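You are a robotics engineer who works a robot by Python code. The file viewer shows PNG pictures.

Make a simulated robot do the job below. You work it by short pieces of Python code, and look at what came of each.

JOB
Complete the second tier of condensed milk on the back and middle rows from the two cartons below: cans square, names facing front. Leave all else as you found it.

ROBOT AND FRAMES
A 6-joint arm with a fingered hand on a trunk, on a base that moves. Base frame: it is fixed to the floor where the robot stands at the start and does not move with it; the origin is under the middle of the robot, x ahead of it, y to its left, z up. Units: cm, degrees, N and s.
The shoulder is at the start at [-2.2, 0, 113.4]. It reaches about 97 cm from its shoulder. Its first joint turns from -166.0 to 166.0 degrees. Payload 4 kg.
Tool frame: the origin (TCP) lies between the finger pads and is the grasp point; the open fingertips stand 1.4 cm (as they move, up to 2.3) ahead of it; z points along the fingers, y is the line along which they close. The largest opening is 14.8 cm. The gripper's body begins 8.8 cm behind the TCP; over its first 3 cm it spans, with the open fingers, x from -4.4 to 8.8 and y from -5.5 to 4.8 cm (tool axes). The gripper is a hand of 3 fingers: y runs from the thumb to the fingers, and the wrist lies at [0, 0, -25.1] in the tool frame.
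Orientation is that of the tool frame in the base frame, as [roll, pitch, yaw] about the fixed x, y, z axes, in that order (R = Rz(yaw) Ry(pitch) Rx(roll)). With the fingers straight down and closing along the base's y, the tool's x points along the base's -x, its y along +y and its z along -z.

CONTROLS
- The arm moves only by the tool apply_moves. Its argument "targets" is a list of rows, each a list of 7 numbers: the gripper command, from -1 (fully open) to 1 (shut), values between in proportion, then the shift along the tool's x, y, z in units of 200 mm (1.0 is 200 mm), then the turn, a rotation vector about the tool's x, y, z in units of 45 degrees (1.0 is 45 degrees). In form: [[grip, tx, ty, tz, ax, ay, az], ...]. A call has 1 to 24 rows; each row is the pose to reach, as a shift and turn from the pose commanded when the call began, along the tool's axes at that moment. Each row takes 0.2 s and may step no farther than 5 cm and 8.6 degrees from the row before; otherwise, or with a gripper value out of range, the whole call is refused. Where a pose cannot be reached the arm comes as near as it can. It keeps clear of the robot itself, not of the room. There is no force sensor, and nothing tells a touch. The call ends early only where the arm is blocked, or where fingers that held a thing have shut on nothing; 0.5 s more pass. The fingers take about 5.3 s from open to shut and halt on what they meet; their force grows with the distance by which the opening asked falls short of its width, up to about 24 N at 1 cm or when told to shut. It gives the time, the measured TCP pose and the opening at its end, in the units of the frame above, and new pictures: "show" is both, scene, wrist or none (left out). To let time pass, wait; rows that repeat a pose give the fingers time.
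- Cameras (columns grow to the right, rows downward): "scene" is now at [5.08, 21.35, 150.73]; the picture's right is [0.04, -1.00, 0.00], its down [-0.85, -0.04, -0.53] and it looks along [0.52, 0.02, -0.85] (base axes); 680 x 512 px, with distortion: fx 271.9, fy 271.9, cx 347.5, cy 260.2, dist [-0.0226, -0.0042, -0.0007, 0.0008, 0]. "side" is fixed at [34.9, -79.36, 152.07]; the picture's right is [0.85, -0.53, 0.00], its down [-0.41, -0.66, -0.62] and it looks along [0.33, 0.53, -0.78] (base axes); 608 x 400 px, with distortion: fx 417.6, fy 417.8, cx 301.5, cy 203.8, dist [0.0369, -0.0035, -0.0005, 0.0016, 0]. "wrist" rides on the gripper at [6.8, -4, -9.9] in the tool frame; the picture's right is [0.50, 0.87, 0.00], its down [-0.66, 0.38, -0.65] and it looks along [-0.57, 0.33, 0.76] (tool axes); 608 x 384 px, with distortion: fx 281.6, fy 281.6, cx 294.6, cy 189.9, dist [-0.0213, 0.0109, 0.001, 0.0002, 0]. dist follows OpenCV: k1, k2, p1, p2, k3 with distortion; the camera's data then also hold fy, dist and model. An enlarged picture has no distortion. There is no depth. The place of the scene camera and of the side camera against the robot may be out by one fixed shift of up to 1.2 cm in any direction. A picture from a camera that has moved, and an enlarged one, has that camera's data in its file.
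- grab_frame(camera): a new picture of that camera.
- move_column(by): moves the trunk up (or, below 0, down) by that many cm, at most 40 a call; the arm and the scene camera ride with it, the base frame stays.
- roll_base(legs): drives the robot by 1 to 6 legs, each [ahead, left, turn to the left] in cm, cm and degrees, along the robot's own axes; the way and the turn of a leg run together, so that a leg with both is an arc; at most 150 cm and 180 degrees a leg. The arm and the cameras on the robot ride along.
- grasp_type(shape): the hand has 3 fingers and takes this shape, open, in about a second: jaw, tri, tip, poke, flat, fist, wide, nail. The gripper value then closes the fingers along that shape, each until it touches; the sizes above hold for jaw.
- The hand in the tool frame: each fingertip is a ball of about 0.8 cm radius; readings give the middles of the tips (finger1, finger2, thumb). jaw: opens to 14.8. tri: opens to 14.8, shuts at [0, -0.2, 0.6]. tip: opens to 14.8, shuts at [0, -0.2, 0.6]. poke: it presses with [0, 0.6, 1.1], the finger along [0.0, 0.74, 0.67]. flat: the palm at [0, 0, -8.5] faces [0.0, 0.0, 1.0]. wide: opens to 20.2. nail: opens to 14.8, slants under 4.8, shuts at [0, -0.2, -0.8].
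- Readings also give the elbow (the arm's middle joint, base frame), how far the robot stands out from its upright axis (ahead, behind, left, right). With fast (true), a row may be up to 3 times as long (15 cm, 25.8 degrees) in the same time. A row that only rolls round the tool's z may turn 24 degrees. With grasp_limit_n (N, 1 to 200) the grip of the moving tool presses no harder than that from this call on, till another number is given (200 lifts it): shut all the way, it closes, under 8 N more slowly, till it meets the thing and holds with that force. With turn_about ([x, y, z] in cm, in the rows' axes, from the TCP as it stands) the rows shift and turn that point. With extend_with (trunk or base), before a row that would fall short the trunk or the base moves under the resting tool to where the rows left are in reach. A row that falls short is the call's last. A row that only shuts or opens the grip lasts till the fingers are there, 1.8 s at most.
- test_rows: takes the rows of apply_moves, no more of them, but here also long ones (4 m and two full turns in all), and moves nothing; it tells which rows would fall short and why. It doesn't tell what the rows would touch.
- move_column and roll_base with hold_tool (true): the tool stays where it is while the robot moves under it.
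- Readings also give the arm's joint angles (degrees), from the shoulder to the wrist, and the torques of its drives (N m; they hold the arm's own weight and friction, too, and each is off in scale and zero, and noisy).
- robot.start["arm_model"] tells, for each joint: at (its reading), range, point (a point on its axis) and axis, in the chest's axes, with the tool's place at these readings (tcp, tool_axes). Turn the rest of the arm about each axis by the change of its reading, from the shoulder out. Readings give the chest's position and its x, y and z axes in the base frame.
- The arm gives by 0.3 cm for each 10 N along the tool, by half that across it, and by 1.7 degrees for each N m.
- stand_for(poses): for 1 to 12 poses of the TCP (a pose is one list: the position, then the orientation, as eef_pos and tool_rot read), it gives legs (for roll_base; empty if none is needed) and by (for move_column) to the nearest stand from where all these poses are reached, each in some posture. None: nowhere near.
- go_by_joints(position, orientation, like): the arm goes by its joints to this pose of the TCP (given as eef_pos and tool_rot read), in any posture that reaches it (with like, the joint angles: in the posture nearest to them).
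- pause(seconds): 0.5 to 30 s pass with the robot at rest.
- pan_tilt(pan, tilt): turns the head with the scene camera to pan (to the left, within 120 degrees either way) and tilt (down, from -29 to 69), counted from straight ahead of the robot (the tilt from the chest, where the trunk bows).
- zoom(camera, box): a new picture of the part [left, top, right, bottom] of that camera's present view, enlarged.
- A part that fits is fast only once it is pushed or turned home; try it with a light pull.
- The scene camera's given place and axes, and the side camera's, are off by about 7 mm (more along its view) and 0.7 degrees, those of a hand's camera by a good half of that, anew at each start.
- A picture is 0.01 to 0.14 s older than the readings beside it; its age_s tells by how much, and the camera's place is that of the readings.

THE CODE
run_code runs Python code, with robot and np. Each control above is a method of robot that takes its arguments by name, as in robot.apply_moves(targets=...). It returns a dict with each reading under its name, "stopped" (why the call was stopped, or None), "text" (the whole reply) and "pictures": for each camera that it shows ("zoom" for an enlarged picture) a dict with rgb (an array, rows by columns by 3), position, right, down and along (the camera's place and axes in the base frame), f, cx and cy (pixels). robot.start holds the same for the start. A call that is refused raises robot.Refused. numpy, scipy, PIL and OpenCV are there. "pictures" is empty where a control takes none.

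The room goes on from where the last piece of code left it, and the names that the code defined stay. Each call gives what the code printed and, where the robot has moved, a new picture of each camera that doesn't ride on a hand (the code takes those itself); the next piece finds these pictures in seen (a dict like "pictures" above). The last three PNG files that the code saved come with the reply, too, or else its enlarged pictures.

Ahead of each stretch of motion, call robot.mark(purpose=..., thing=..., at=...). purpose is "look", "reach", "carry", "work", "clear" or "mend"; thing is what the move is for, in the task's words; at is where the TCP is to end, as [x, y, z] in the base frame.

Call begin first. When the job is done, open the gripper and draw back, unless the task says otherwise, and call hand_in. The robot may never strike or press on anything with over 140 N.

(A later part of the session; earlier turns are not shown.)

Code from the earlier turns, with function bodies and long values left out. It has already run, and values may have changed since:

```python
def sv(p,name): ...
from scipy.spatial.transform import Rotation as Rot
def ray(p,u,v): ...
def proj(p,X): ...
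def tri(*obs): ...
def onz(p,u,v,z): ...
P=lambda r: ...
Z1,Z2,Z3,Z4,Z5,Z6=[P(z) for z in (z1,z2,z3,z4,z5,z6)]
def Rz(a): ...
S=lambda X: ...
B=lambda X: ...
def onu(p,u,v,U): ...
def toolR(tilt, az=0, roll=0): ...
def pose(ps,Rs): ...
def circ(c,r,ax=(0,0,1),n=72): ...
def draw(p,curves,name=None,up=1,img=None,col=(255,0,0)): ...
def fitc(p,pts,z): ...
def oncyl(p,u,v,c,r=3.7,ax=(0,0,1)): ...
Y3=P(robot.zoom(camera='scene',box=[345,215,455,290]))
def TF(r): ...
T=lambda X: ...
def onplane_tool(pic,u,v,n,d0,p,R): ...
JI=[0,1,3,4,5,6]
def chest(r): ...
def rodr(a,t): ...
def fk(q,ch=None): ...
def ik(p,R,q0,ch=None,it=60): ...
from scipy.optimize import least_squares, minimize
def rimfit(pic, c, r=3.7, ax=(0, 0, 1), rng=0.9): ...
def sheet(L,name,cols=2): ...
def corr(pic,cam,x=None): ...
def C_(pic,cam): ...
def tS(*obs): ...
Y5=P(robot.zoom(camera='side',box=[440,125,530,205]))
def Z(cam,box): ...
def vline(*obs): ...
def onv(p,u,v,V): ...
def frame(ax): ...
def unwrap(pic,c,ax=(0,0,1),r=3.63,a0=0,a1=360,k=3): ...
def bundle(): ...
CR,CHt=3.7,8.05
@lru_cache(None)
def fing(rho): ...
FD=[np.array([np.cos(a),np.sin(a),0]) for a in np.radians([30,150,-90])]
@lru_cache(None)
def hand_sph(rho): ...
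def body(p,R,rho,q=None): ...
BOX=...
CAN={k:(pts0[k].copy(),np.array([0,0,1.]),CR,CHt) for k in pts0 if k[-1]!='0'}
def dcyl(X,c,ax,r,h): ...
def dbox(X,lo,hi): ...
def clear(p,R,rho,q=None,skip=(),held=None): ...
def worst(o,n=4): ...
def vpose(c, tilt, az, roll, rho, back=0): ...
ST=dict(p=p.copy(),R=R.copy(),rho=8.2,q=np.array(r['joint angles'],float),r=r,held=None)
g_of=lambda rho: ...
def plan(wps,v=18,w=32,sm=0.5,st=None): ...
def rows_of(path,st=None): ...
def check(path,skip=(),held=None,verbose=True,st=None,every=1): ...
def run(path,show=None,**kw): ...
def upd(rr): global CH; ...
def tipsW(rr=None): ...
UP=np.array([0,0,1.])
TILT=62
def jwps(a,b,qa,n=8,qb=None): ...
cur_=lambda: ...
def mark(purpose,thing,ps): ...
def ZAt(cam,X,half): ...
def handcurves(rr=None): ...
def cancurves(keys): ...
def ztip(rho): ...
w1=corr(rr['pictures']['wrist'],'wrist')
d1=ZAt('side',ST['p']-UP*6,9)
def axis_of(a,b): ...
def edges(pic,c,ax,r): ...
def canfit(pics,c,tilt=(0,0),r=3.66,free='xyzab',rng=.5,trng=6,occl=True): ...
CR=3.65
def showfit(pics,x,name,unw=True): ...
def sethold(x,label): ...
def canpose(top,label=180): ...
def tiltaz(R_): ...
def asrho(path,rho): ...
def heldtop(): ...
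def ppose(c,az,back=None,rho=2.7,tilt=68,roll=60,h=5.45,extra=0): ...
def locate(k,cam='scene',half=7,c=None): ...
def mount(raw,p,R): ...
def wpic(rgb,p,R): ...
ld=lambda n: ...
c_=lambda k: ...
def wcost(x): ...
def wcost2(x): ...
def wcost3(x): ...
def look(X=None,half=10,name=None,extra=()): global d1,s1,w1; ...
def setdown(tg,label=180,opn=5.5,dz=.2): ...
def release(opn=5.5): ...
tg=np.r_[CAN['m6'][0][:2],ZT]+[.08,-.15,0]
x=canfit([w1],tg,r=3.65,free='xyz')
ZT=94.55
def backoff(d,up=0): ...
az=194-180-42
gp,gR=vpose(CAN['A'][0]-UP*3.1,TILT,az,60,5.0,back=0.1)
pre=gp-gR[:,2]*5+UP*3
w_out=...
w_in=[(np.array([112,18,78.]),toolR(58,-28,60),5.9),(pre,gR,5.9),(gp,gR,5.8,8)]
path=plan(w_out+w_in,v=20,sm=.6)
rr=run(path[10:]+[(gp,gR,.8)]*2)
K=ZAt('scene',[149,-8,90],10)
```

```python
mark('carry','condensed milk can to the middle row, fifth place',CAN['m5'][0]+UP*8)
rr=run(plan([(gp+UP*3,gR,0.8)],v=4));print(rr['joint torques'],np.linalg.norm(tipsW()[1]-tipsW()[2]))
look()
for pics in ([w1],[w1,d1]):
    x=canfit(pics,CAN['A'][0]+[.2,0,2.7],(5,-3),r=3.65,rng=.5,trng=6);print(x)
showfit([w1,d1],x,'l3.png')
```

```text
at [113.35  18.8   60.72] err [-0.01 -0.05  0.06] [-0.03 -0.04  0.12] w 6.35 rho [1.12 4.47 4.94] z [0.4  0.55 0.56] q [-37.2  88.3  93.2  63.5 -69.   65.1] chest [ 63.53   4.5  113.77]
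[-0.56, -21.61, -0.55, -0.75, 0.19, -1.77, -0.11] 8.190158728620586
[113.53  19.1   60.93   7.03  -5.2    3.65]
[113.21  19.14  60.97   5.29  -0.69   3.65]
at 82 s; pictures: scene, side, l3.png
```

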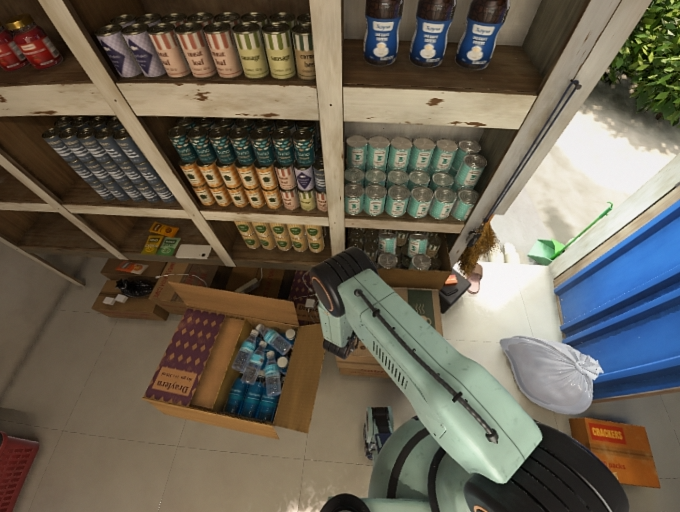

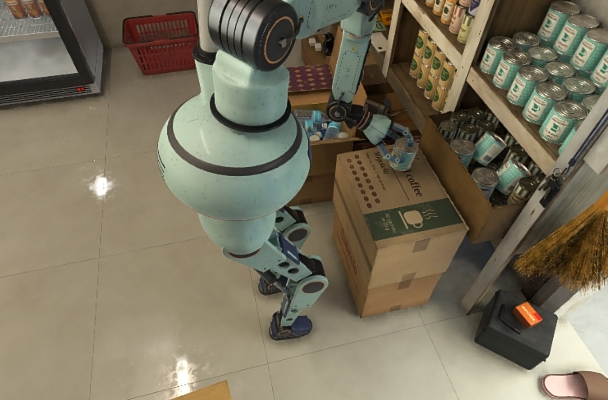

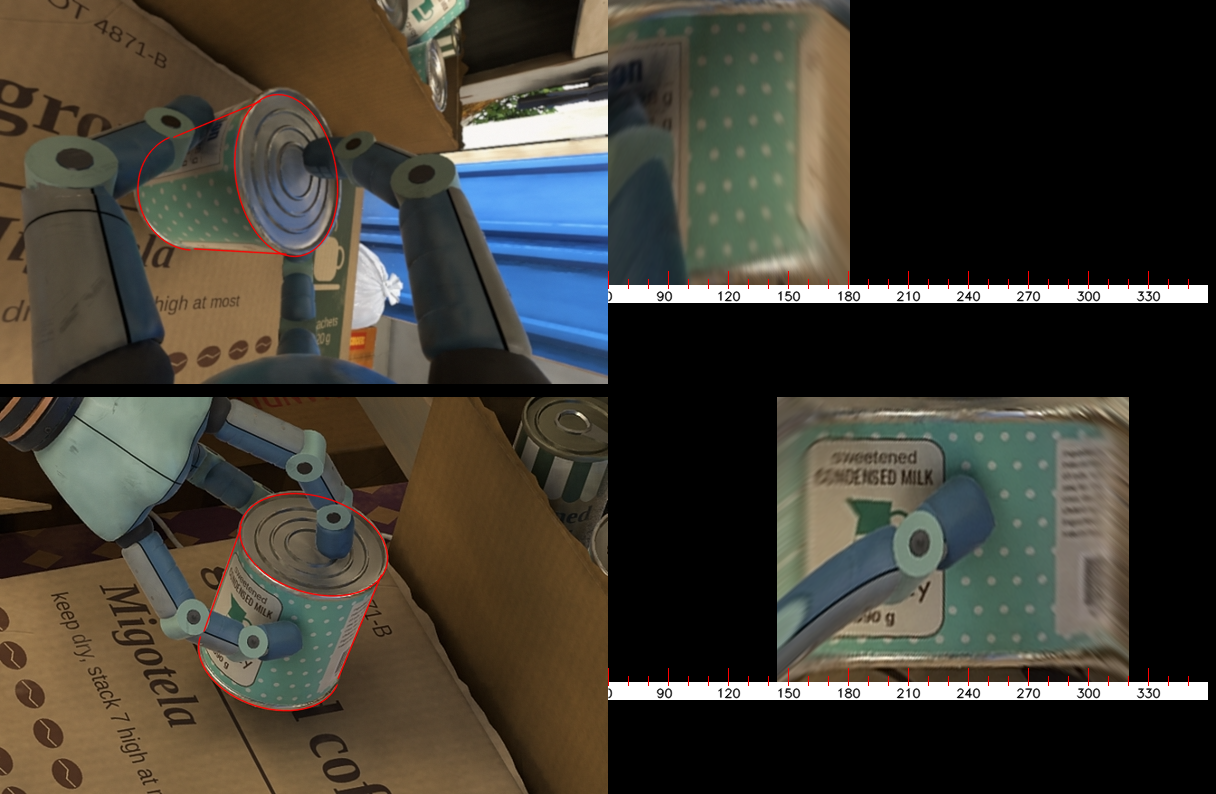

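```python
x=np.array([113.27,19.17,60.95,5.7,-2.3,3.65]);sethold(x,193.5);del CAN['A']
tg=np.r_[CAN['m5'][0][:2],ZT]+[.1,-.05,0]
sp,sR=canpose(tg);print(tiltaz(sR))
wps=[(ST['p']+UP*7,ST['R'],.8),(*canpose([120,13,86],186),.8),(*canpose([130,7.5,ZT+2.8]),.8),(*canpose([140.5,1.8,ZT+1.5]),.8,12),(*canpose(tg+[-1.3,.9,.9]),.8,8)]
path=plan(wps,v=18,w=34,sm=.6);check(asrho(path,5.0),held=ST['held'],verbose=False)
print(worst(clear(sp,sR,5.55)))
mark('carry','condensed milk can to the middle row, fifth place',sp)
rr=run(path);print(rr['joint torques'])
look(half=9,name='k1.png',extra=cancurves(['t5','t4','u6','m4','f5'])+[circ(heldtop(),3.65)])
x=canfit([w1],heldtop(),r=3.65);print(x,heldtop())
```

```text
held (array([ 0.25, -0.13, -0.34]), array([ 0.81,  0.45, -0.37]), array([-0.57,  0.44, -0.7 ]))
(np.float64(68.10808572434836), np.float64(-41.318891346020145))
rows 26 maxdq 5 q [ -7.  58.  69.  77. -46.  11.] [(1.2, 'm5', 'held@25'), (1.21, 'm4', 'held@25'), (1.22, 'f5', 'held@25'), (1.26, 't5', 'held@25'), (1.38, 'f4', 'held@22'), (1.38, 'u6', 'held@25')]
[(0.75, 'u6', 'f1l2'), (1.08, 't5', 'f2l2'), (1.14, 't4', 'f2l2'), (4.37, 'f5', 'f1l2')]
at [146.71  -2.93  95.16] err [ 0.04  0.03 -0.02] [-0.14  0.08 -0.19] w 6.25 rho [1.2  4.56 4.91] z [0.54 0.49 0.44] q [ -6.8  58.1  68.6  77.  -46.1  11. ] chest [ 63.54   4.48 113.77]
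[0.71, -29.08, -0.55, -7.63, -1.14, -1.2, 0.0]
[146.76  -2.29  95.89   1.02   0.9    3.65] [146.63  -2.62  95.45]
at 88 s; pictures: scene, side, k1.png
```

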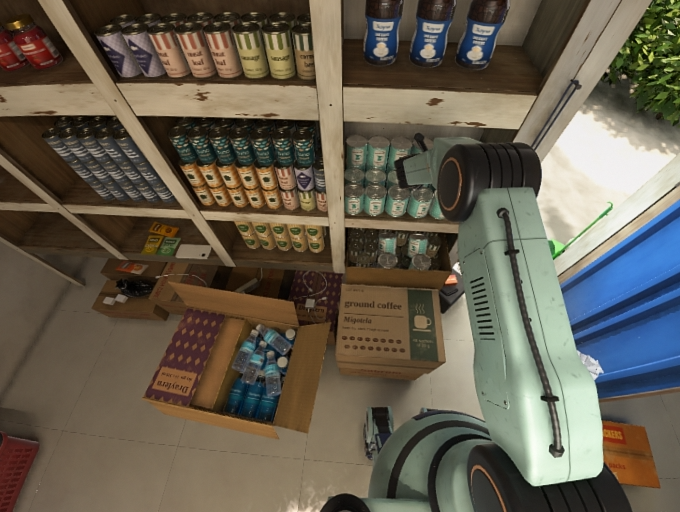

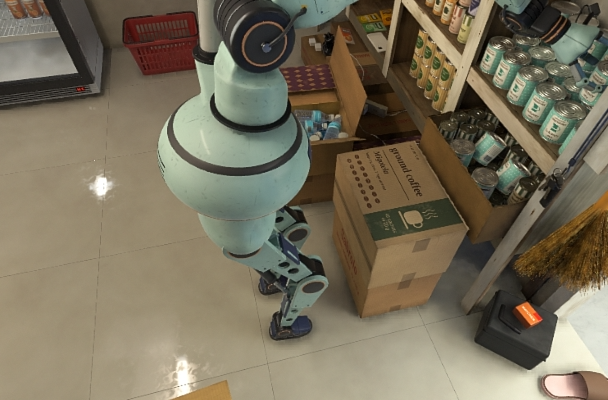

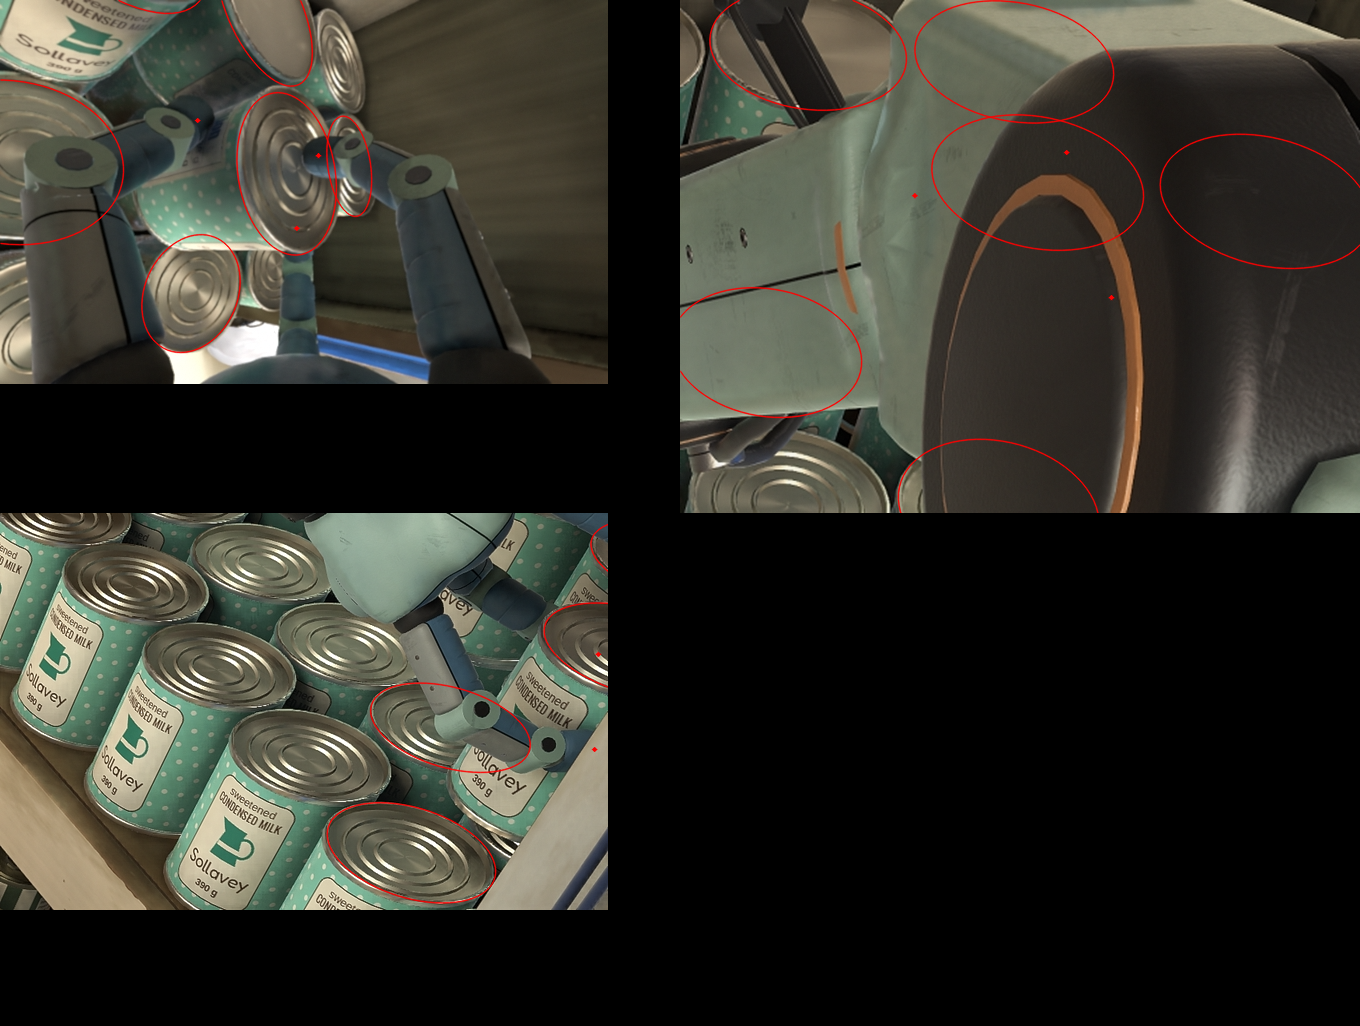

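```python
tg=np.r_[CAN['m5'][0][:2],ZT]+[0,-.12,0]
sp,sR=setdown(tg,dz=.25)
mark('clear','condensed milk can on the middle row',ST['p']);release()
look(half=9);x=canfit([w1],tg,r=3.65,free='xyz');print(x,tg)
sheet([draw(w1,cancurves(['t5','t4','m4'])+edges(w1,x[:3],UP,3.65)),unwrap(w1,x[:3],r=3.58,a0=30,k=2)],'k2.png')
CAN['u5']=(np.array([147.8,-3.47,94.27]),UP,CR,CHt)
O1=ZAt('scene',[135,8,58],15);O2=ZAt('side',[135,7,58],14)
y3=corr(Y3,'scene');y5=corr(Y5,'side');z2=corr(Z2,'scene')
xF=canfit([y3,y5,z2],[140,12.9,62.4],(30,0),r=3.66,rng=.6,trng=8,occl=False);xG=canfit([y3,y5,z2],[140.05,.35,62.4],(30,0),r=3.66,rng=.6,trng=8,occl=False)
xD=canfit([y3,y5,z2],CAN['D'][0],r=3.66,occl=False);xE=canfit([y3,y5,z2],CAN['E'][0],r=3.66,occl=False)
print(xF,xG,xD,xE,sep='\n')
for pic,n in ((O1,'o1.png'),(O2,'o2.png')):
    draw(pic,sum([edges(pic,x_[:3],axis_of(*x_[3:5]),3.66) for x_ in (xF,xG,xD,xE)],[]),n,up=2)
```

```text
at [147.8   -3.83  94.08] err [-0.07  0.1   0.05] [-0.19  0.07 -0.17] w 6.25 rho [1.2  4.56 4.91] z [0.54 0.49 0.44] q [ -5.8  60.9  64.5  77.5 -45.    9.3] chest [ 63.54   4.48 113.77]
torques [0.4, -28.68, -0.4, -7.96, -0.92, -1.08, -0.03]
at [147.8   -3.85  94.09] err [-0.07  0.08  0.06] [-0.14  0.08 -0.19] w 9.65 rho [5.5  5.55 5.46] z [0.58 0.53 0.65] q [ -5.7  60.9  64.6  77.3 -44.9   9.5] chest [ 63.5    4.49 113.77]
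torques [0.65, -25.55, -0.54, -6.16, -0.56, -0.51, -0.05]
[147.95  -3.17  94.72   0.     0.     3.65] [147.83  -3.59  94.55]
[139.97  12.94  62.8   32.82   3.28   3.66]
[140.01   0.45  62.83  33.1    2.53   3.66]
[128.79  13.07  62.08  -0.56  -0.44   3.66]
[128.82   0.03  62.08  -0.89  -0.18   3.66]
at 91 s; pictures: scene, side, k2.png, o1.png, o2.png
```

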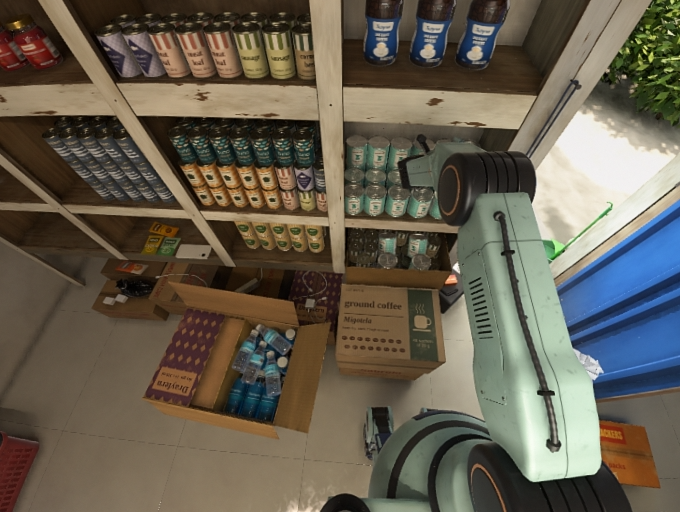

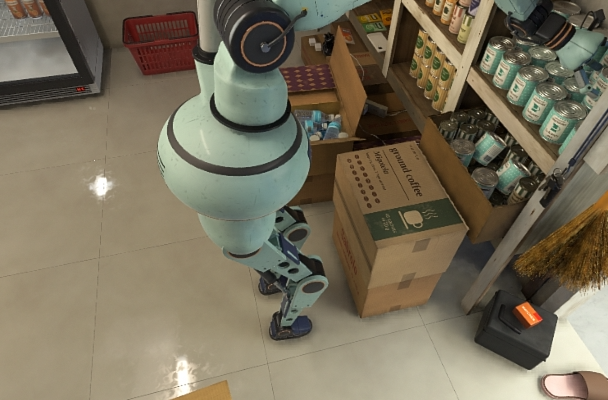

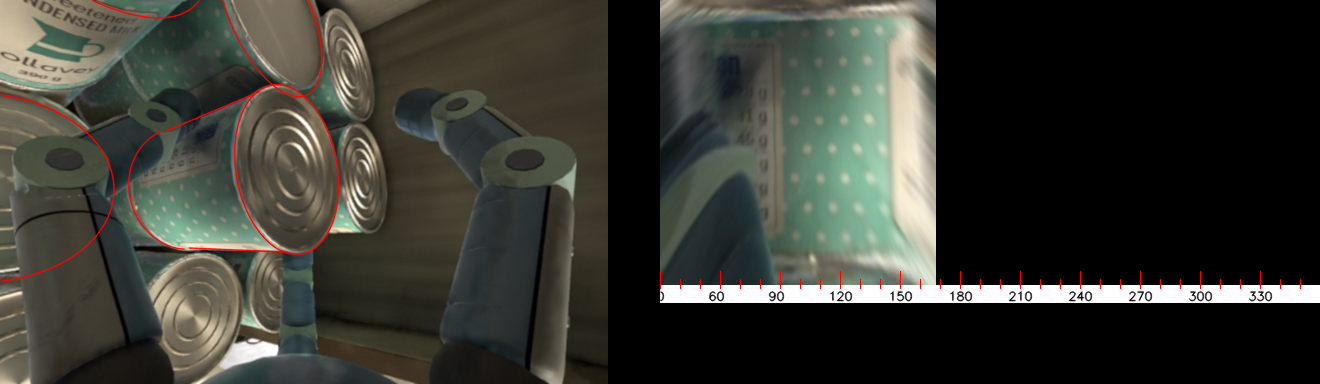

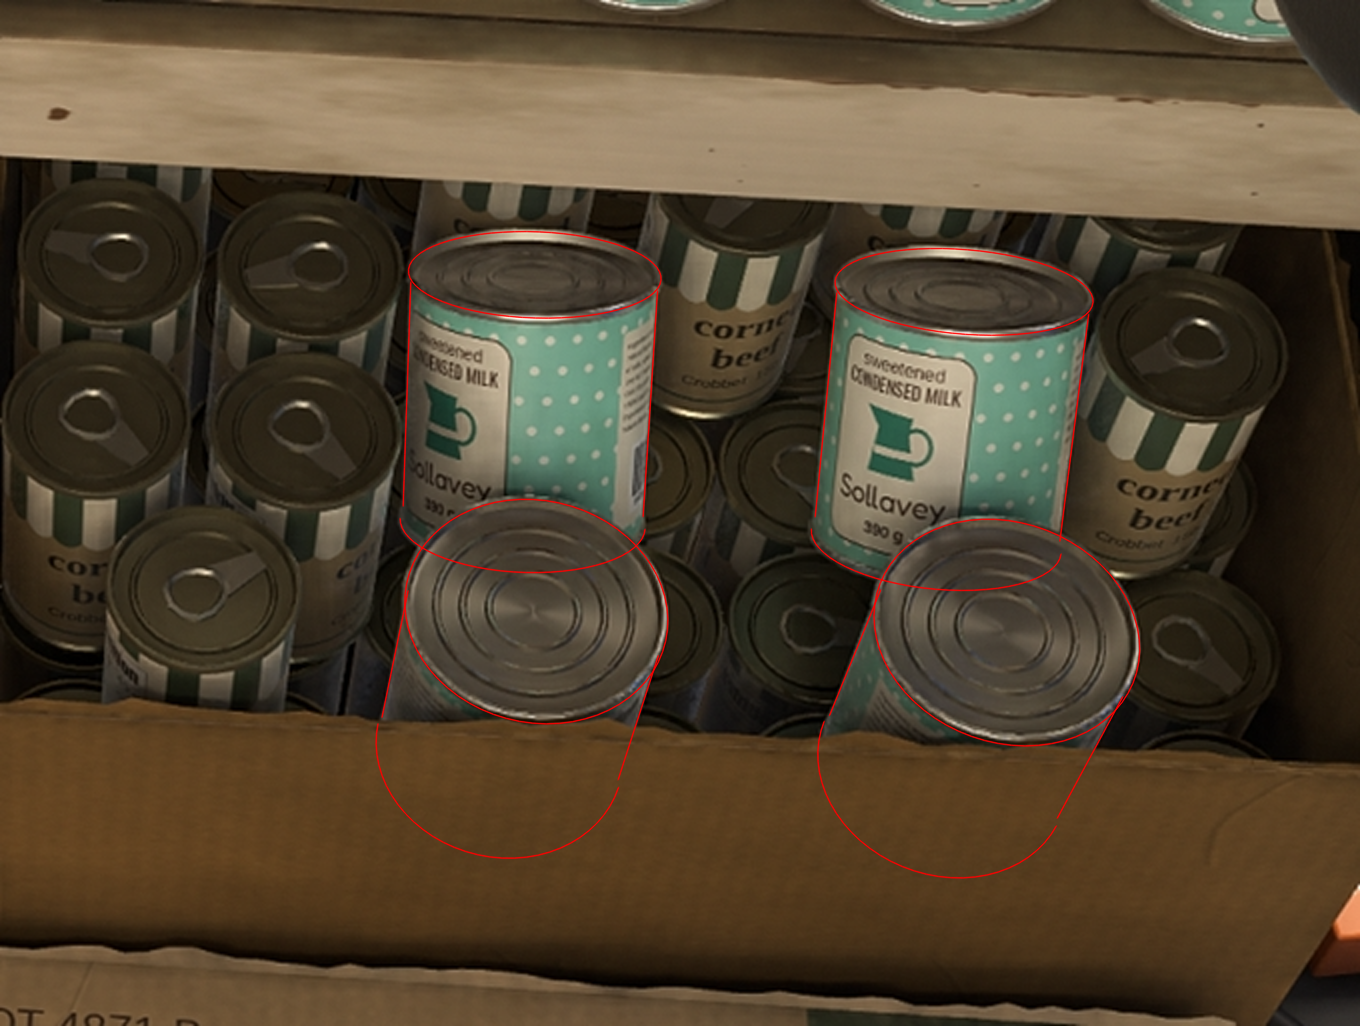

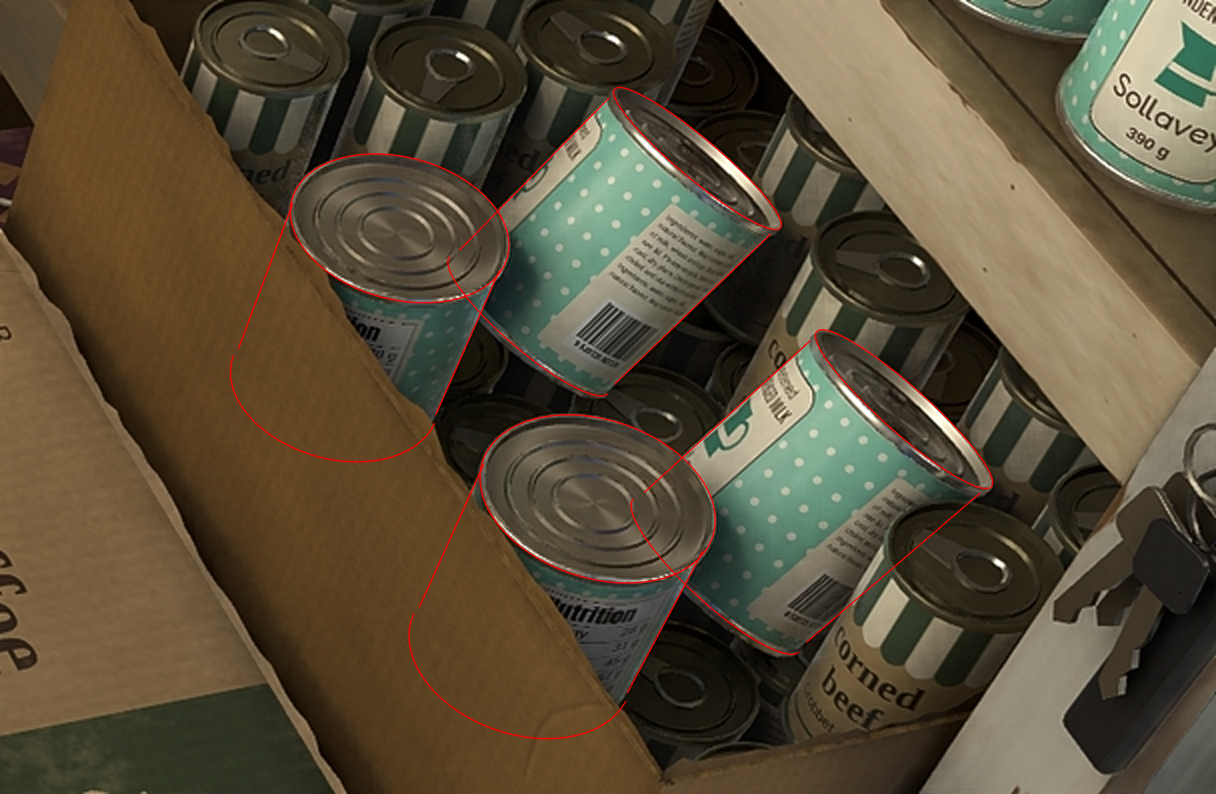

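```python
h=lambda a:(a[0]/2,a[1]/2)
for n,a,b in [('cb1',(204,589),(272,47)),('cb2',(303,431),(447,72)),('cb3',(309,268),(597,47)),('cb4',(737,185),(888,266)),('cb5',(1193,344),(976,568))]:
    X,e=tS((O1,*h(a)),(O2,*h(b)));print(n,X,e);CAN[n]=(X,UP,2.7,8.8)
print('lower',tS((O1,*h((1194,640)),),(O2,*h((678,683)))))
print('wall right corner',tS((y3,660,378),(O2,*h((665,785)))), tS((y3,660,378),(z2,528,229)))
print('wall left corner',tS((y3,7,348),(corr(Z6,'side'),120,55)), tS((y3,7,348),(z2,193,156)))
for zz in (61.8,62.3):
    print(zz,[S(onz(O1,*h(q),zz))[:2] for q in [(100,706),(400,720),(520,722),(660,734),(900,736),(1020,746),(1200,754)]])
    print(zz,[S(onz(O2,*h(q),zz))[:2] for q in [(178,80),(235,165),(300,235),(390,380),(470,500),(560,620),(620,705)]])
print('board lower edge',[S(onz(O1,*h(q),72.9))[:2] for q in [(100,160),(530,182),(1000,208)]],[S(onz(O2,*h(q),72.9))[:2] for q in [(720,2),(900,210),(1130,478)]])
for k,x_ in (('F',xF),('G',xG)):CAN[k]=(x_[:3],axis_of(*x_[3:5]),CR,CHt)
CAN['D']=(np.array([128.85,13.08,62.0]),UP,CR,CHt);CAN['E']=(np.array([128.82,.04,62.05]),UP,CR,CHt)
sheet([draw(O1,cancurves(['cb%d'%i for i in range(1,6)])),draw(O2,cancurves(['cb%d'%i for i in range(1,6)])),unwrap(O1,*CAN['F'][:2],a0=60,k=2),unwrap(O1,*CAN['G'][:2],a0=60,k=2)],'o3.png')
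```

```text
cb1 [128.7   22.32  62.38] 0.02
cb2 [134.22  19.61  62.28] 0.05
cb3 [140.1   19.46  62.26] 0.03
cb4 [143.73   6.75  62.41] 0.06
cb5 [138.53  -6.14  62.51] 0.05
lower (array([129.8 ,  -5.89,  59.49]), 0.48)
wall right corner (array([124.79, -11.02,  61.82]), 0.01) (array([124.52, -10.82,  62.26]), 0.02)
wall left corner (array([124.84,  28.9 ,  61.77]), 0.05) (array([124.53,  28.81,  62.23]), 0.08)
61.8 [array([125.13,  25.07]), array([125.13,  16.84]), array([125.25,  13.55]), array([125.07,   9.73]), array([125.36,   3.17]), array([125.22,  -0.08]), array([125.24,  -4.97])]
61.8 [array([125.04,  22.12]), array([124.95,  17.54]), array([125.49,  13.74]), array([125.09,   6.66]), array([124.96,   1.1 ]), array([125.14,  -4.24]), array([125.15,  -7.83])]
62.3 [array([124.84,  25.08]), array([124.84,  16.89]), array([124.95,  13.62]), array([124.78,   9.82]), array([125.07,   3.3 ]), array([124.93,   0.06]), array([124.94,  -4.8 ])]
62.3 [array([124.66,  21.63]), array([124.57,  17.07]), array([125.1,  13.3]), array([124.71,   6.26]), array([124.58,   0.73]), array([124.76,  -4.59]), array([124.77,  -8.15])]
board lower edge [array([135.31,  25.77]), array([135.19,  14.45]), array([135.  ,   2.16])] [array([135.04,  10.24]), array([135.11,   0.25]), array([135.14, -11.21])]
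at 91 s; pictures: o3.png
```

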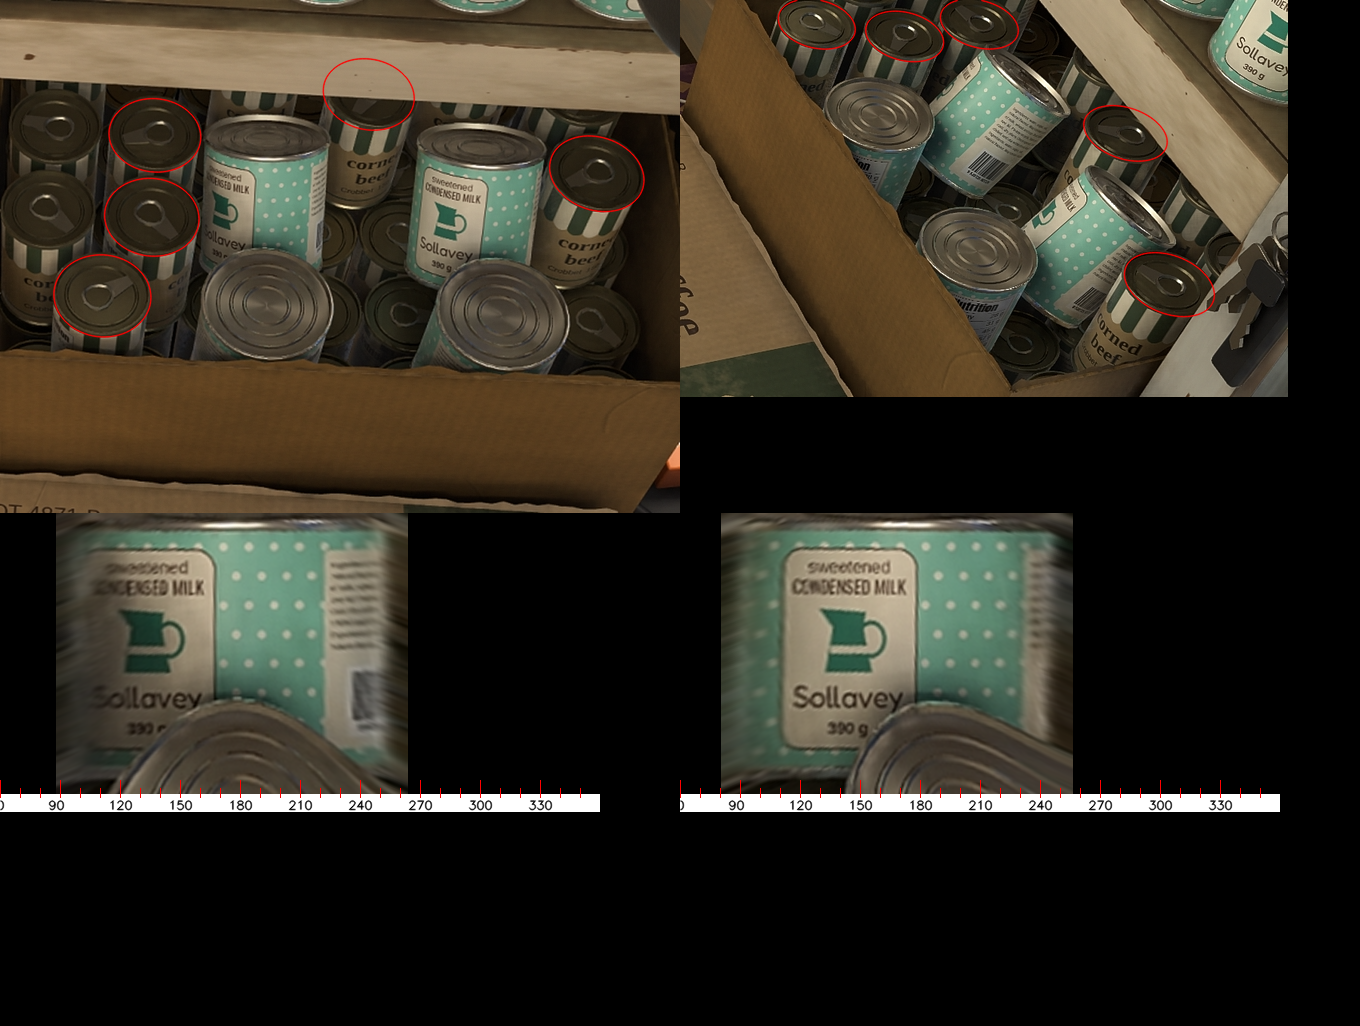

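```python
BOX['ofront']=([124.5,-11,45],[125.15,29,61.8]);BOX['board']=([134.7,-16,72.8],[162,32,78.3]);BOX['oright']=([125,-11.2,45],[155,-10.5,61.8]);BOX['oleft']=([124.5,28.4,45],[155,29,61.8])
for k in ['cb%d'%i for i in range(1,6)]:CAN[k]=(CAN[k][0],UP,2.65,8.5)
def topgrasp(c,tilt,roll,depth,az=0):
    R_=toolR(tilt,az,roll)
    def f(x):
        t=np.array([R_@(d*x[2]+[0,0,.58]) for d in FD]);return np.hypot(t[:,0]+x[0],t[:,1]+x[1])-4.3
    x=least_squares(f,[0,0,4.3]).x;t=np.array([R_@(d*x[2]+[0,0,.58]) for d in FD])
    return c+[x[0],x[1],-depth-t[:,2].max()],R_,x[2]
for k in 'DE':
  for tilt in (0,4,8):
    for roll in (-66,-60,-54):
        pp,RR,rho=topgrasp(CAN[k][0],tilt,roll,1.1);q,e=ik(pp,RR,[0,90,0,40,0,45,-60])
        print(k,tilt,roll,round(rho,2),q[JI].round(),e<.05,worst(clear(pp,RR,rho+.45,q,skip=[k]),3))
```

```text
D 0 -66 4.3 [ -7.  82.  50.  -1.  41. -58.] True [(-0.45, 'F', 'f1l2'), (-0.4, 'ofront', 'f0l2'), (0.75, 'board', 'palm')]
D 0 -60 4.3 [ -7.  82.  50.  -1.  41. -52.] True [(-0.56, 'F', 'f1l2'), (-0.1, 'ofront', 'f0l2'), (0.73, 'board', 'palm')]
D 0 -54 4.3 [ -7.  82.  50.  -1.  41. -46.] True [(-0.53, 'F', 'f1l2'), (-0.4, 'ofront', 'f2l2'), (0.72, 'cb1', 'f0l2')]
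D 4 -66 4.31 [ -7.  80.  57.  -3.  33. -56.] True [(-0.93, 'ofront', 'f0l2'), (-0.3, 'F', 'f1l2'), (1.54, 'board', 'palm')]
D 4 -60 4.31 [ -7.  80.  57.  -3.  33. -50.] True [(-0.42, 'ofront', 'f0l2'), (-0.41, 'F', 'f1l2'), (1.31, 'cb1', 'f0l2')]
D 4 -54 4.31 [ -7.  80.  57.  -3.  33. -44.] True [(-0.93, 'ofront', 'f2l2'), (-0.38, 'F', 'f1l2'), (0.77, 'cb1', 'f0l2')]
D 8 -66 4.32 [ -8.  78.  62.  -5.  25. -54.] True [(-1.03, 'ofront', 'f0l2'), (-0.14, 'F', 'f1l2'), (1.93, 'cb1', 'f0l2')]
D 8 -60 4.32 [ -7.  78.  62.  -5.  25. -48.] True [(-0.5, 'ofront', 'f0l2'), (-0.25, 'F', 'f1l2'), (1.35, 'cb1', 'f0l2')]
D 8 -54 4.32 [ -7.  78.  62.  -5.  25. -42.] True [(-1.03, 'ofront', 'f2l2'), (-0.22, 'F', 'f1l2'), (0.81, 'cb1', 'f0l2')]
E 0 -66 4.3 [  4.  81.  52.   1.  40. -71.] True [(-0.48, 'G', 'f1l2'), (-0.37, 'ofront', 'f0l2'), (0.76, 'board', 'palm')]
E 0 -60 4.3 [  4.  81.  52.   1.  40. -65.] True [(-0.51, 'G', 'f1l2'), (-0.09, 'ofront', 'f0l2'), (0.75, 'board', 'palm')]
E 0 -54 4.3 [  4.  81.  52.   1.  40. -59.] True [(-0.39, 'G', 'f1l2'), (-0.37, 'ofront', 'f2l2'), (0.76, 'board', 'palm')]
E 4 -66 4.31 [  4.  79.  59.   2.  31. -71.] True [(-0.91, 'ofront', 'f0l2'), (-0.33, 'G', 'f1l2'), (1.56, 'board', 'palm')]
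E 4 -60 4.31 [  4.  79.  59.   2.  31. -65.] True [(-0.44, 'ofront', 'f0l2'), (-0.36, 'G', 'f1l2'), (1.54, 'board', 'palm')]
E 4 -54 4.31 [  4.  79.  59.   2.  31. -59.] True [(-0.91, 'ofront', 'f2l2'), (-0.24, 'G', 'f1l2'), (1.56, 'board', 'palm')]
E 8 -66 4.32 [  5.  77.  64.   3.  24. -73.] True [(-1.06, 'ofront', 'f0l2'), (-0.17, 'G', 'f1l2'), (2.36, 'board', 'palm')]
E 8 -60 4.32 [  5.  77.  64.   3.  24. -67.] True [(-0.53, 'ofront', 'f0l2'), (-0.2, 'G', 'f1l2'), (2.35, 'board', 'palm')]
E 8 -54 4.32 [  5.  77.  64.   3.  24. -61.] True [(-1.06, 'ofront', 'f2l2'), (-0.08, 'G', 'f1l2'), (2.36, 'board', 'palm')]
at 91 s; pictures: none, as the robot has not moved
```

```python
def Ry(a):return Rot.from_euler('y',a,degrees=True).as_matrix()
def extract(gp,gR,lift,tl,du=0):
    piv=np.array([125.15,gp[1],61.8]);M=Ry(-tl)
    return piv+M@(gp+UP*lift-piv)+[du,0,0],M@gR
k='D';gp,gR,rho=topgrasp(CAN[k][0],3,-60,1.0);held=((CAN[k][0]-gp)@gR,UP@gR)
for lift in (2,3,4,5,6,7,8,9,10):
    s=''
    for tl in (0,5,10,15,20,25):
        pp,RR=extract(gp,gR,lift,tl);q,e=ik(pp,RR,[0,80,0,60,0,25,-60]);o=clear(pp,RR,4.25,q,skip=[k],held=held)
        s+=' | %2d: b%5.2f F%5.2f w%5.2f'%(tl,o['board'][0],o['F'][0],o['ofront'][0])
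    print(lift,s)
```

```text
2  |  0: b 1.24 F 0.96 w 0.05 |  5: b 1.69 F 0.92 w 0.21 | 10: b 2.03 F 0.10 w 0.36 | 15: b 2.21 F-0.71 w 0.51 | 20: b 2.22 F-0.80 w 0.66 | 25: b 2.58 F-0.57 w 0.81
3  |  0: b 0.88 F 0.90 w 0.05 |  5: b 1.23 F 0.13 w 0.12 | 10: b 1.51 F-0.38 w 0.19 | 15: b 1.65 F-0.23 w 0.26 | 20: b 2.02 F-0.01 w 0.32 | 25: b 2.70 F 0.27 w 0.38
4  |  0: b 0.32 F 0.07 w 0.05 |  5: b 0.73 F 0.13 w 0.21 | 10: b 1.01 F 0.29 w 0.21 | 15: b 1.36 F 0.50 w 0.21 | 20: b 2.11 F 0.78 w 0.21 | 25: b 2.99 F 1.11 w 0.20
5  |  0: b-0.05 F 0.57 w 0.05 |  5: b 0.36 F 0.74 w 0.30 | 10: b 0.61 F 0.96 w 0.54 | 15: b 1.45 F 1.24 w 0.79 | 20: b 2.41 F 1.57 w 1.02 | 25: b 3.07 F 1.95 w 1.11
6  |  0: b-0.46 F 1.11 w 0.05 |  5: b-0.22 F 1.34 w 0.21 | 10: b 0.69 F 1.63 w 0.37 | 15: b 1.71 F 1.97 w 0.53 | 20: b 2.50 F 2.36 w 0.68 | 25: b 3.14 F 2.79 w 0.83
7  |  0: b-1.08 F 1.65 w 0.05 |  5: b-0.19 F 1.95 w 0.12 | 10: b 0.86 F 2.31 w 0.20 | 15: b 1.84 F 2.71 w 0.27 | 20: b 2.55 F 3.16 w 0.34 | 25: b 3.43 F 3.64 w 0.40
8  |  0: b-1.17 F 2.18 w 0.16 |  5: b-0.10 F 2.56 w 0.16 | 10: b 1.03 F 2.99 w 0.16 | 15: b 1.88 F 3.45 w 0.16 | 20: b 2.84 F 3.95 w 0.16 | 25: b 3.85 F 4.48 w 0.16
9  |  0: b-1.17 F 2.72 w 1.15 |  5: b-0.02 F 3.17 w 1.15 | 10: b 1.13 F 3.66 w 1.14 | 15: b 2.13 F 4.19 w 1.12 | 20: b 3.18 F 4.75 w 1.10 | 25: b 4.27 F 5.33 w 1.06
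10  |  0: b-1.17 F 3.26 w 2.15 |  5: b 0.07 F 3.78 w 2.15 | 10: b 1.31 F 4.34 w 2.13 | 15: b 2.39 F 4.93 w 2.09 | 20: b 3.52 F 5.54 w 2.04 | 25: b 4.69 F 6.17 w 1.98
at 91 s; pictures: none, as the robot has not moved
```

```python
def ik5(p,R,q0):
    q=np.array(q0,float);I=[0,1,2,4,5]
    for k in range(40):
        pp,RR,pts,axs=fk(q);e=np.r_[p-pp,2*Rot.from_matrix(R@RR.T).as_rotvec()]
        J=np.r_[np.cross(axs,pp-pts).T,2*axs.T][:,I];dq=np.degrees(np.linalg.lstsq(J,e,rcond=None)[0]);m=np.abs(dq).max()
        q[[JI[i] for i in I]]+=dq*min(1,10/max(m,1e-9))
        if m<.01:break
    return q
def canon(q):
    q=q.copy();q[4]=(q[4]+180)%360-180
    if abs(q[4])>90:s=np.sign(q[4]);q[4]-=180*s;q[5]*=-1;q[6]+=180*s
    q[6]=(q[6]+180)%360-180;return q
def desing(path,lim=14,st=None):
    q=(st or ST)['q'].copy();Q=[q]
    for pp,RR,g in path:q,_=ik(pp,RR,q);Q.append(q)
    near=[abs(q[5])<lim for q in Q];near[0]=near[-1]=False;path=list(path);i=1
    while i<len(Q):
        if not near[i]:i+=1;continue
        j=i
        while near[j]:j+=1
        a,b=canon(Q[i-1]),canon(Q[j])
        for m in range(i,j):
            q=ik5(*path[m-1][:2],a+(b-a)*(m-i+1)/(j-i+1));pp,RR,_,_=fk(q);path[m-1]=(path[m-1][0],RR,path[m-1][2])
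        i=j
    return path
w_out=[(backoff(5,.8),ST['R'],5.5,7),(np.array([137,5,96.]),toolR(66,-36,55),5.5,14),(np.array([127,9,92.]),toolR(58,-20,30),5.3,18)]
w_in=[(np.array([122,12,80.]),toolR(40,0,-20),5.1),(*extract(gp,gR,9,21),4.9),(*extract(gp,gR,5.5,14),4.9,7),(*extract(gp,gR,2.4,3),4.9,6)]
path=desing(plan(w_out+w_in,v=20,w=36,sm=.6));check(path,every=2);
for s_ in (path[:24],path[1::2]):print(robot.test_rows(targets=rows_of(s_))['text'])
```

```text
0 [147.7  -3.8  94.1] 5.5 [ -6.  61.  65.  77. -45.  10.]  [(0.06, 'u5', 'f2l2'), (0.98, 'u6', 'f1l2')]
2 [146.4  -2.6  94.3] 5.5 [ -7.  59.  69.  76. -46.  12.]  [(0.52, 'u5', 'f2l2'), (2.34, 't4', 'f2l2')]
4 [144.   -0.6  94.8] 5.5 [ -9.  55.  76.  74. -48.  16.]  [(2.41, 'u5', 'f2l2'), (4.24, 't4', 'f2l2')]
6 [140.4   2.3  95.4] 5.5 [-12.  50.  86.  71. -50.  19.]  [(5.42, 'f4', 'f2l2'), (5.44, 'f3', 'f2l2')]
8 [136.2   5.1  95.4] 5.48 [-14.  45.  98.  66. -50.  21.]  [(5.0, 'f3', 'f2l2'), (5.36, 'f4', 'f2l2')]
10 [132.3   6.9  94.1] 5.41 [-15.  41. 108.  56. -49.  20.]  [(4.86, 'f3', 'f2l2'), (6.49, 'f4', 'f2l2')]
12 [128.5   8.4  92.5] 5.33 [-15.  39. 116.  47. -47.  17.]  [(8.08, 'f3', 'f2l2'), (9.97, 'f4', 'f2l2')]
14 [126.3   9.4  90.4] 5.27 [-14.  39. 121.  39. -46.  12.]  [(9.17, 'f3', 'f0l2'), (10.73, 'f4', 'f0l2')]
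16 [125.3  10.   87.8] 5.23 [-13.  40. 122.  30. -45.   5.]  [(8.32, 'f3', 'f0l2'), (9.95, 'f2', 'f0l2')]
18 [124.2  10.7  85.3] 5.19 [-12.  42. 122.  23. -42.  -3.]  [(9.14, 'f3', 'f0l2'), (9.97, 'f2', 'f0l2')]
20 [123.2  11.3  82.8] 5.15 [-10.  44. 122.  17. -38. -13.]  [(10.16, 'board', 'f0l2'), (10.4, 'f4', 'f1l2')]
22 [122.4  11.9  80.2] 5.1 [-10.  46. 120.  14. -33. -23.]  [(9.0, 'board', 'f1l2'), (10.5, 'f4', 'f1l2')]
24 [123.1  12.3  77.3] 5.04 [ -9.  49. 114.  12. -26. -36.]  [(6.93, 'board', 'f1l2'), (8.89, 'f3', 'f1l2')]
26 [124.2  12.7  74.4] 4.97 [ -9.  53. 107.  14. -17. -52.]  [(4.76, 'board', 'f1l2'), (6.74, 'f3', 'f1l2')]
28 [125.4  13.   71.5] 4.92 [ -8.  57.  99.   8.  -8. -58.]  [(3.12, 'board', 'f1l2'), (5.84, 'f3', 'f1l1')]
30 [126.7  13.1  69. ] 4.9 [ -7.  62.  90.   3.   2. -56.]  [(1.68, 'board', 'f1l2'), (4.79, 'ofront', 'f2l2')]
32 [127.8  13.1  66.7] 4.9 [ -7.  67.  80.  -5.  13. -48.]  [(0.63, 'board', 'f1l1'), (2.84, 'ofront', 'f2l2')]
34 [128.5  13.1  64.7] 4.9 [ -8.  72.  69.  -5.  24. -48.]  [(1.2, 'board', 'f1l0'), (1.39, 'ofront', 'f0l2')]
36 [128.7  13.1  63.9] 4.9 [ -7.  74.  64.  -4.  28. -49.]  [(0.9, 'D', 'f0l2'), (0.97, 'ofront', 'f0l2')]
rows 37 maxdq 9 q [ -7.  74.  64.  -4.  28. -49.] [(0.06, 'u5', 'f2l2@0'), (0.63, 'board', 'f1l1@32'), (0.9, 'D', 'f0l2@36'), (0.97, 'ofront', 'f0l2@36'), (0.98, 'u6', 'f1l2@0'), (1.25, 'F', 'f1l2@36')]
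every row is in reach
fingertips at the last pose, as now bent (base frame): [[123.0, -19.0, 78.7], [123.7, -28.2, 81.2], [116.7, -25.2, 75.3]]
every row is in reach
fingertips at the last pose, as now bent (base frame): [[125.8, -19.6, 63.3], [132.2, -26.5, 64.2], [122.9, -28.7, 63.3]]
at 91 s; pictures: scene, side
```

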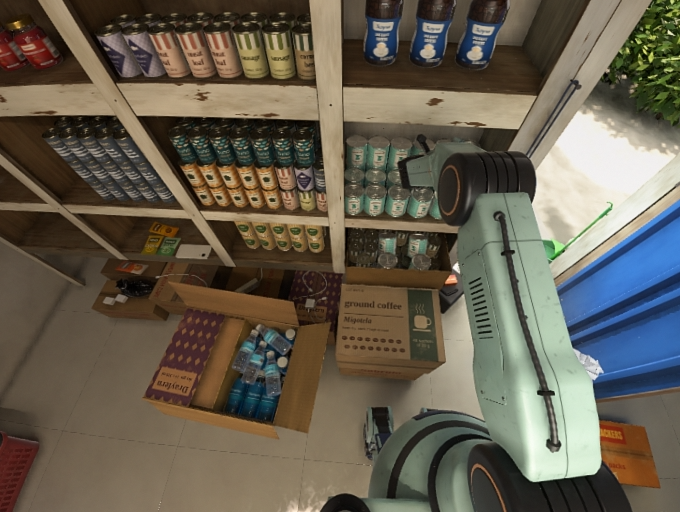

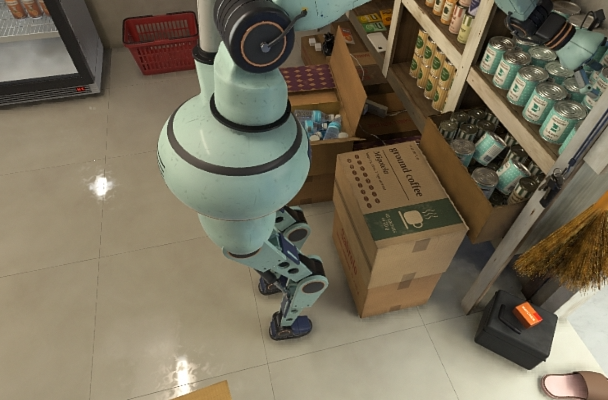

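```python
w_in=[(np.array([122,12,80.]),toolR(40,0,-20),5.1),(*extract(gp,gR,9,21,-1),4.9),(*extract(gp,gR,5.2,14,-.9),4.85,7),(*extract(gp,gR,2.4,3),4.8,6)]
path=desing(plan(w_out+w_in,v=20,w=36,sm=.6));check(path,verbose=False)
mark('clear','condensed milk can on the middle row',path[12][0]);run(path[:13])
mark('reach','front left condensed milk can in the open carton',gp);rr=run(path[13:]);print(rr['time_s'])
look(CAN['D'][0]+[2,0,1],half=9,name='m1.png',extra=cancurves(['D','E','F','cb1','cb2']))
print(canfit([w1],CAN['D'][0],r=3.65,free='xyz'),CAN['D'][0],tipsW())
K=ZAt('scene',[149,-5,90],10);draw(K,[circ(CAN['m5'][0],3.7),circ(CAN['m5'][0]+UP*8.07,3.7)],'l2.png');
```

```text
rows 37 maxdq 9 q [ -7.  74.  64.  -4.  28. -49.] [(0.06, 'u5', 'f2l2@0'), (0.82, 'D', 'f0l2@36'), (0.99, 'u6', 'f1l2@0'), (1.01, 'ofront', 'f0l2@36'), (1.25, 'board', 'f1l0@35'), (1.3, 'F', 'f1l2@36')]
at [128.32   8.5   92.39] err [-0.06  0.04 -0.01] [-0.21  0.13 -0.04] w 9.0 rho [5.28 5.18 5.32] z [0.63 0.67 0.6 ] q [-15.5  38.8 116.8  47.4 -47.7  16. ] chest [ 63.5    4.49 113.77]
at [128.76  13.27  64.06] err [0.05 0.19 0.12] [-0.28 -0.07 -0.14] w 8.12 rho [4.78 4.85 4.98] z [0.68 0.6  0.6 ] q [ -7.6  74.2  64.7  -4.2  28.1 -48.5] chest [ 63.5    4.48 113.77]
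99.5
[128.88  13.03  62.36   0.     0.     3.65] [128.85  13.08  62.  ] [[126.48  17.41  63.11]
 [133.65  13.27  63.98]
 [126.38   8.93  63.22]]
at 99 s; pictures: scene, side, m1.png, l2.png
```

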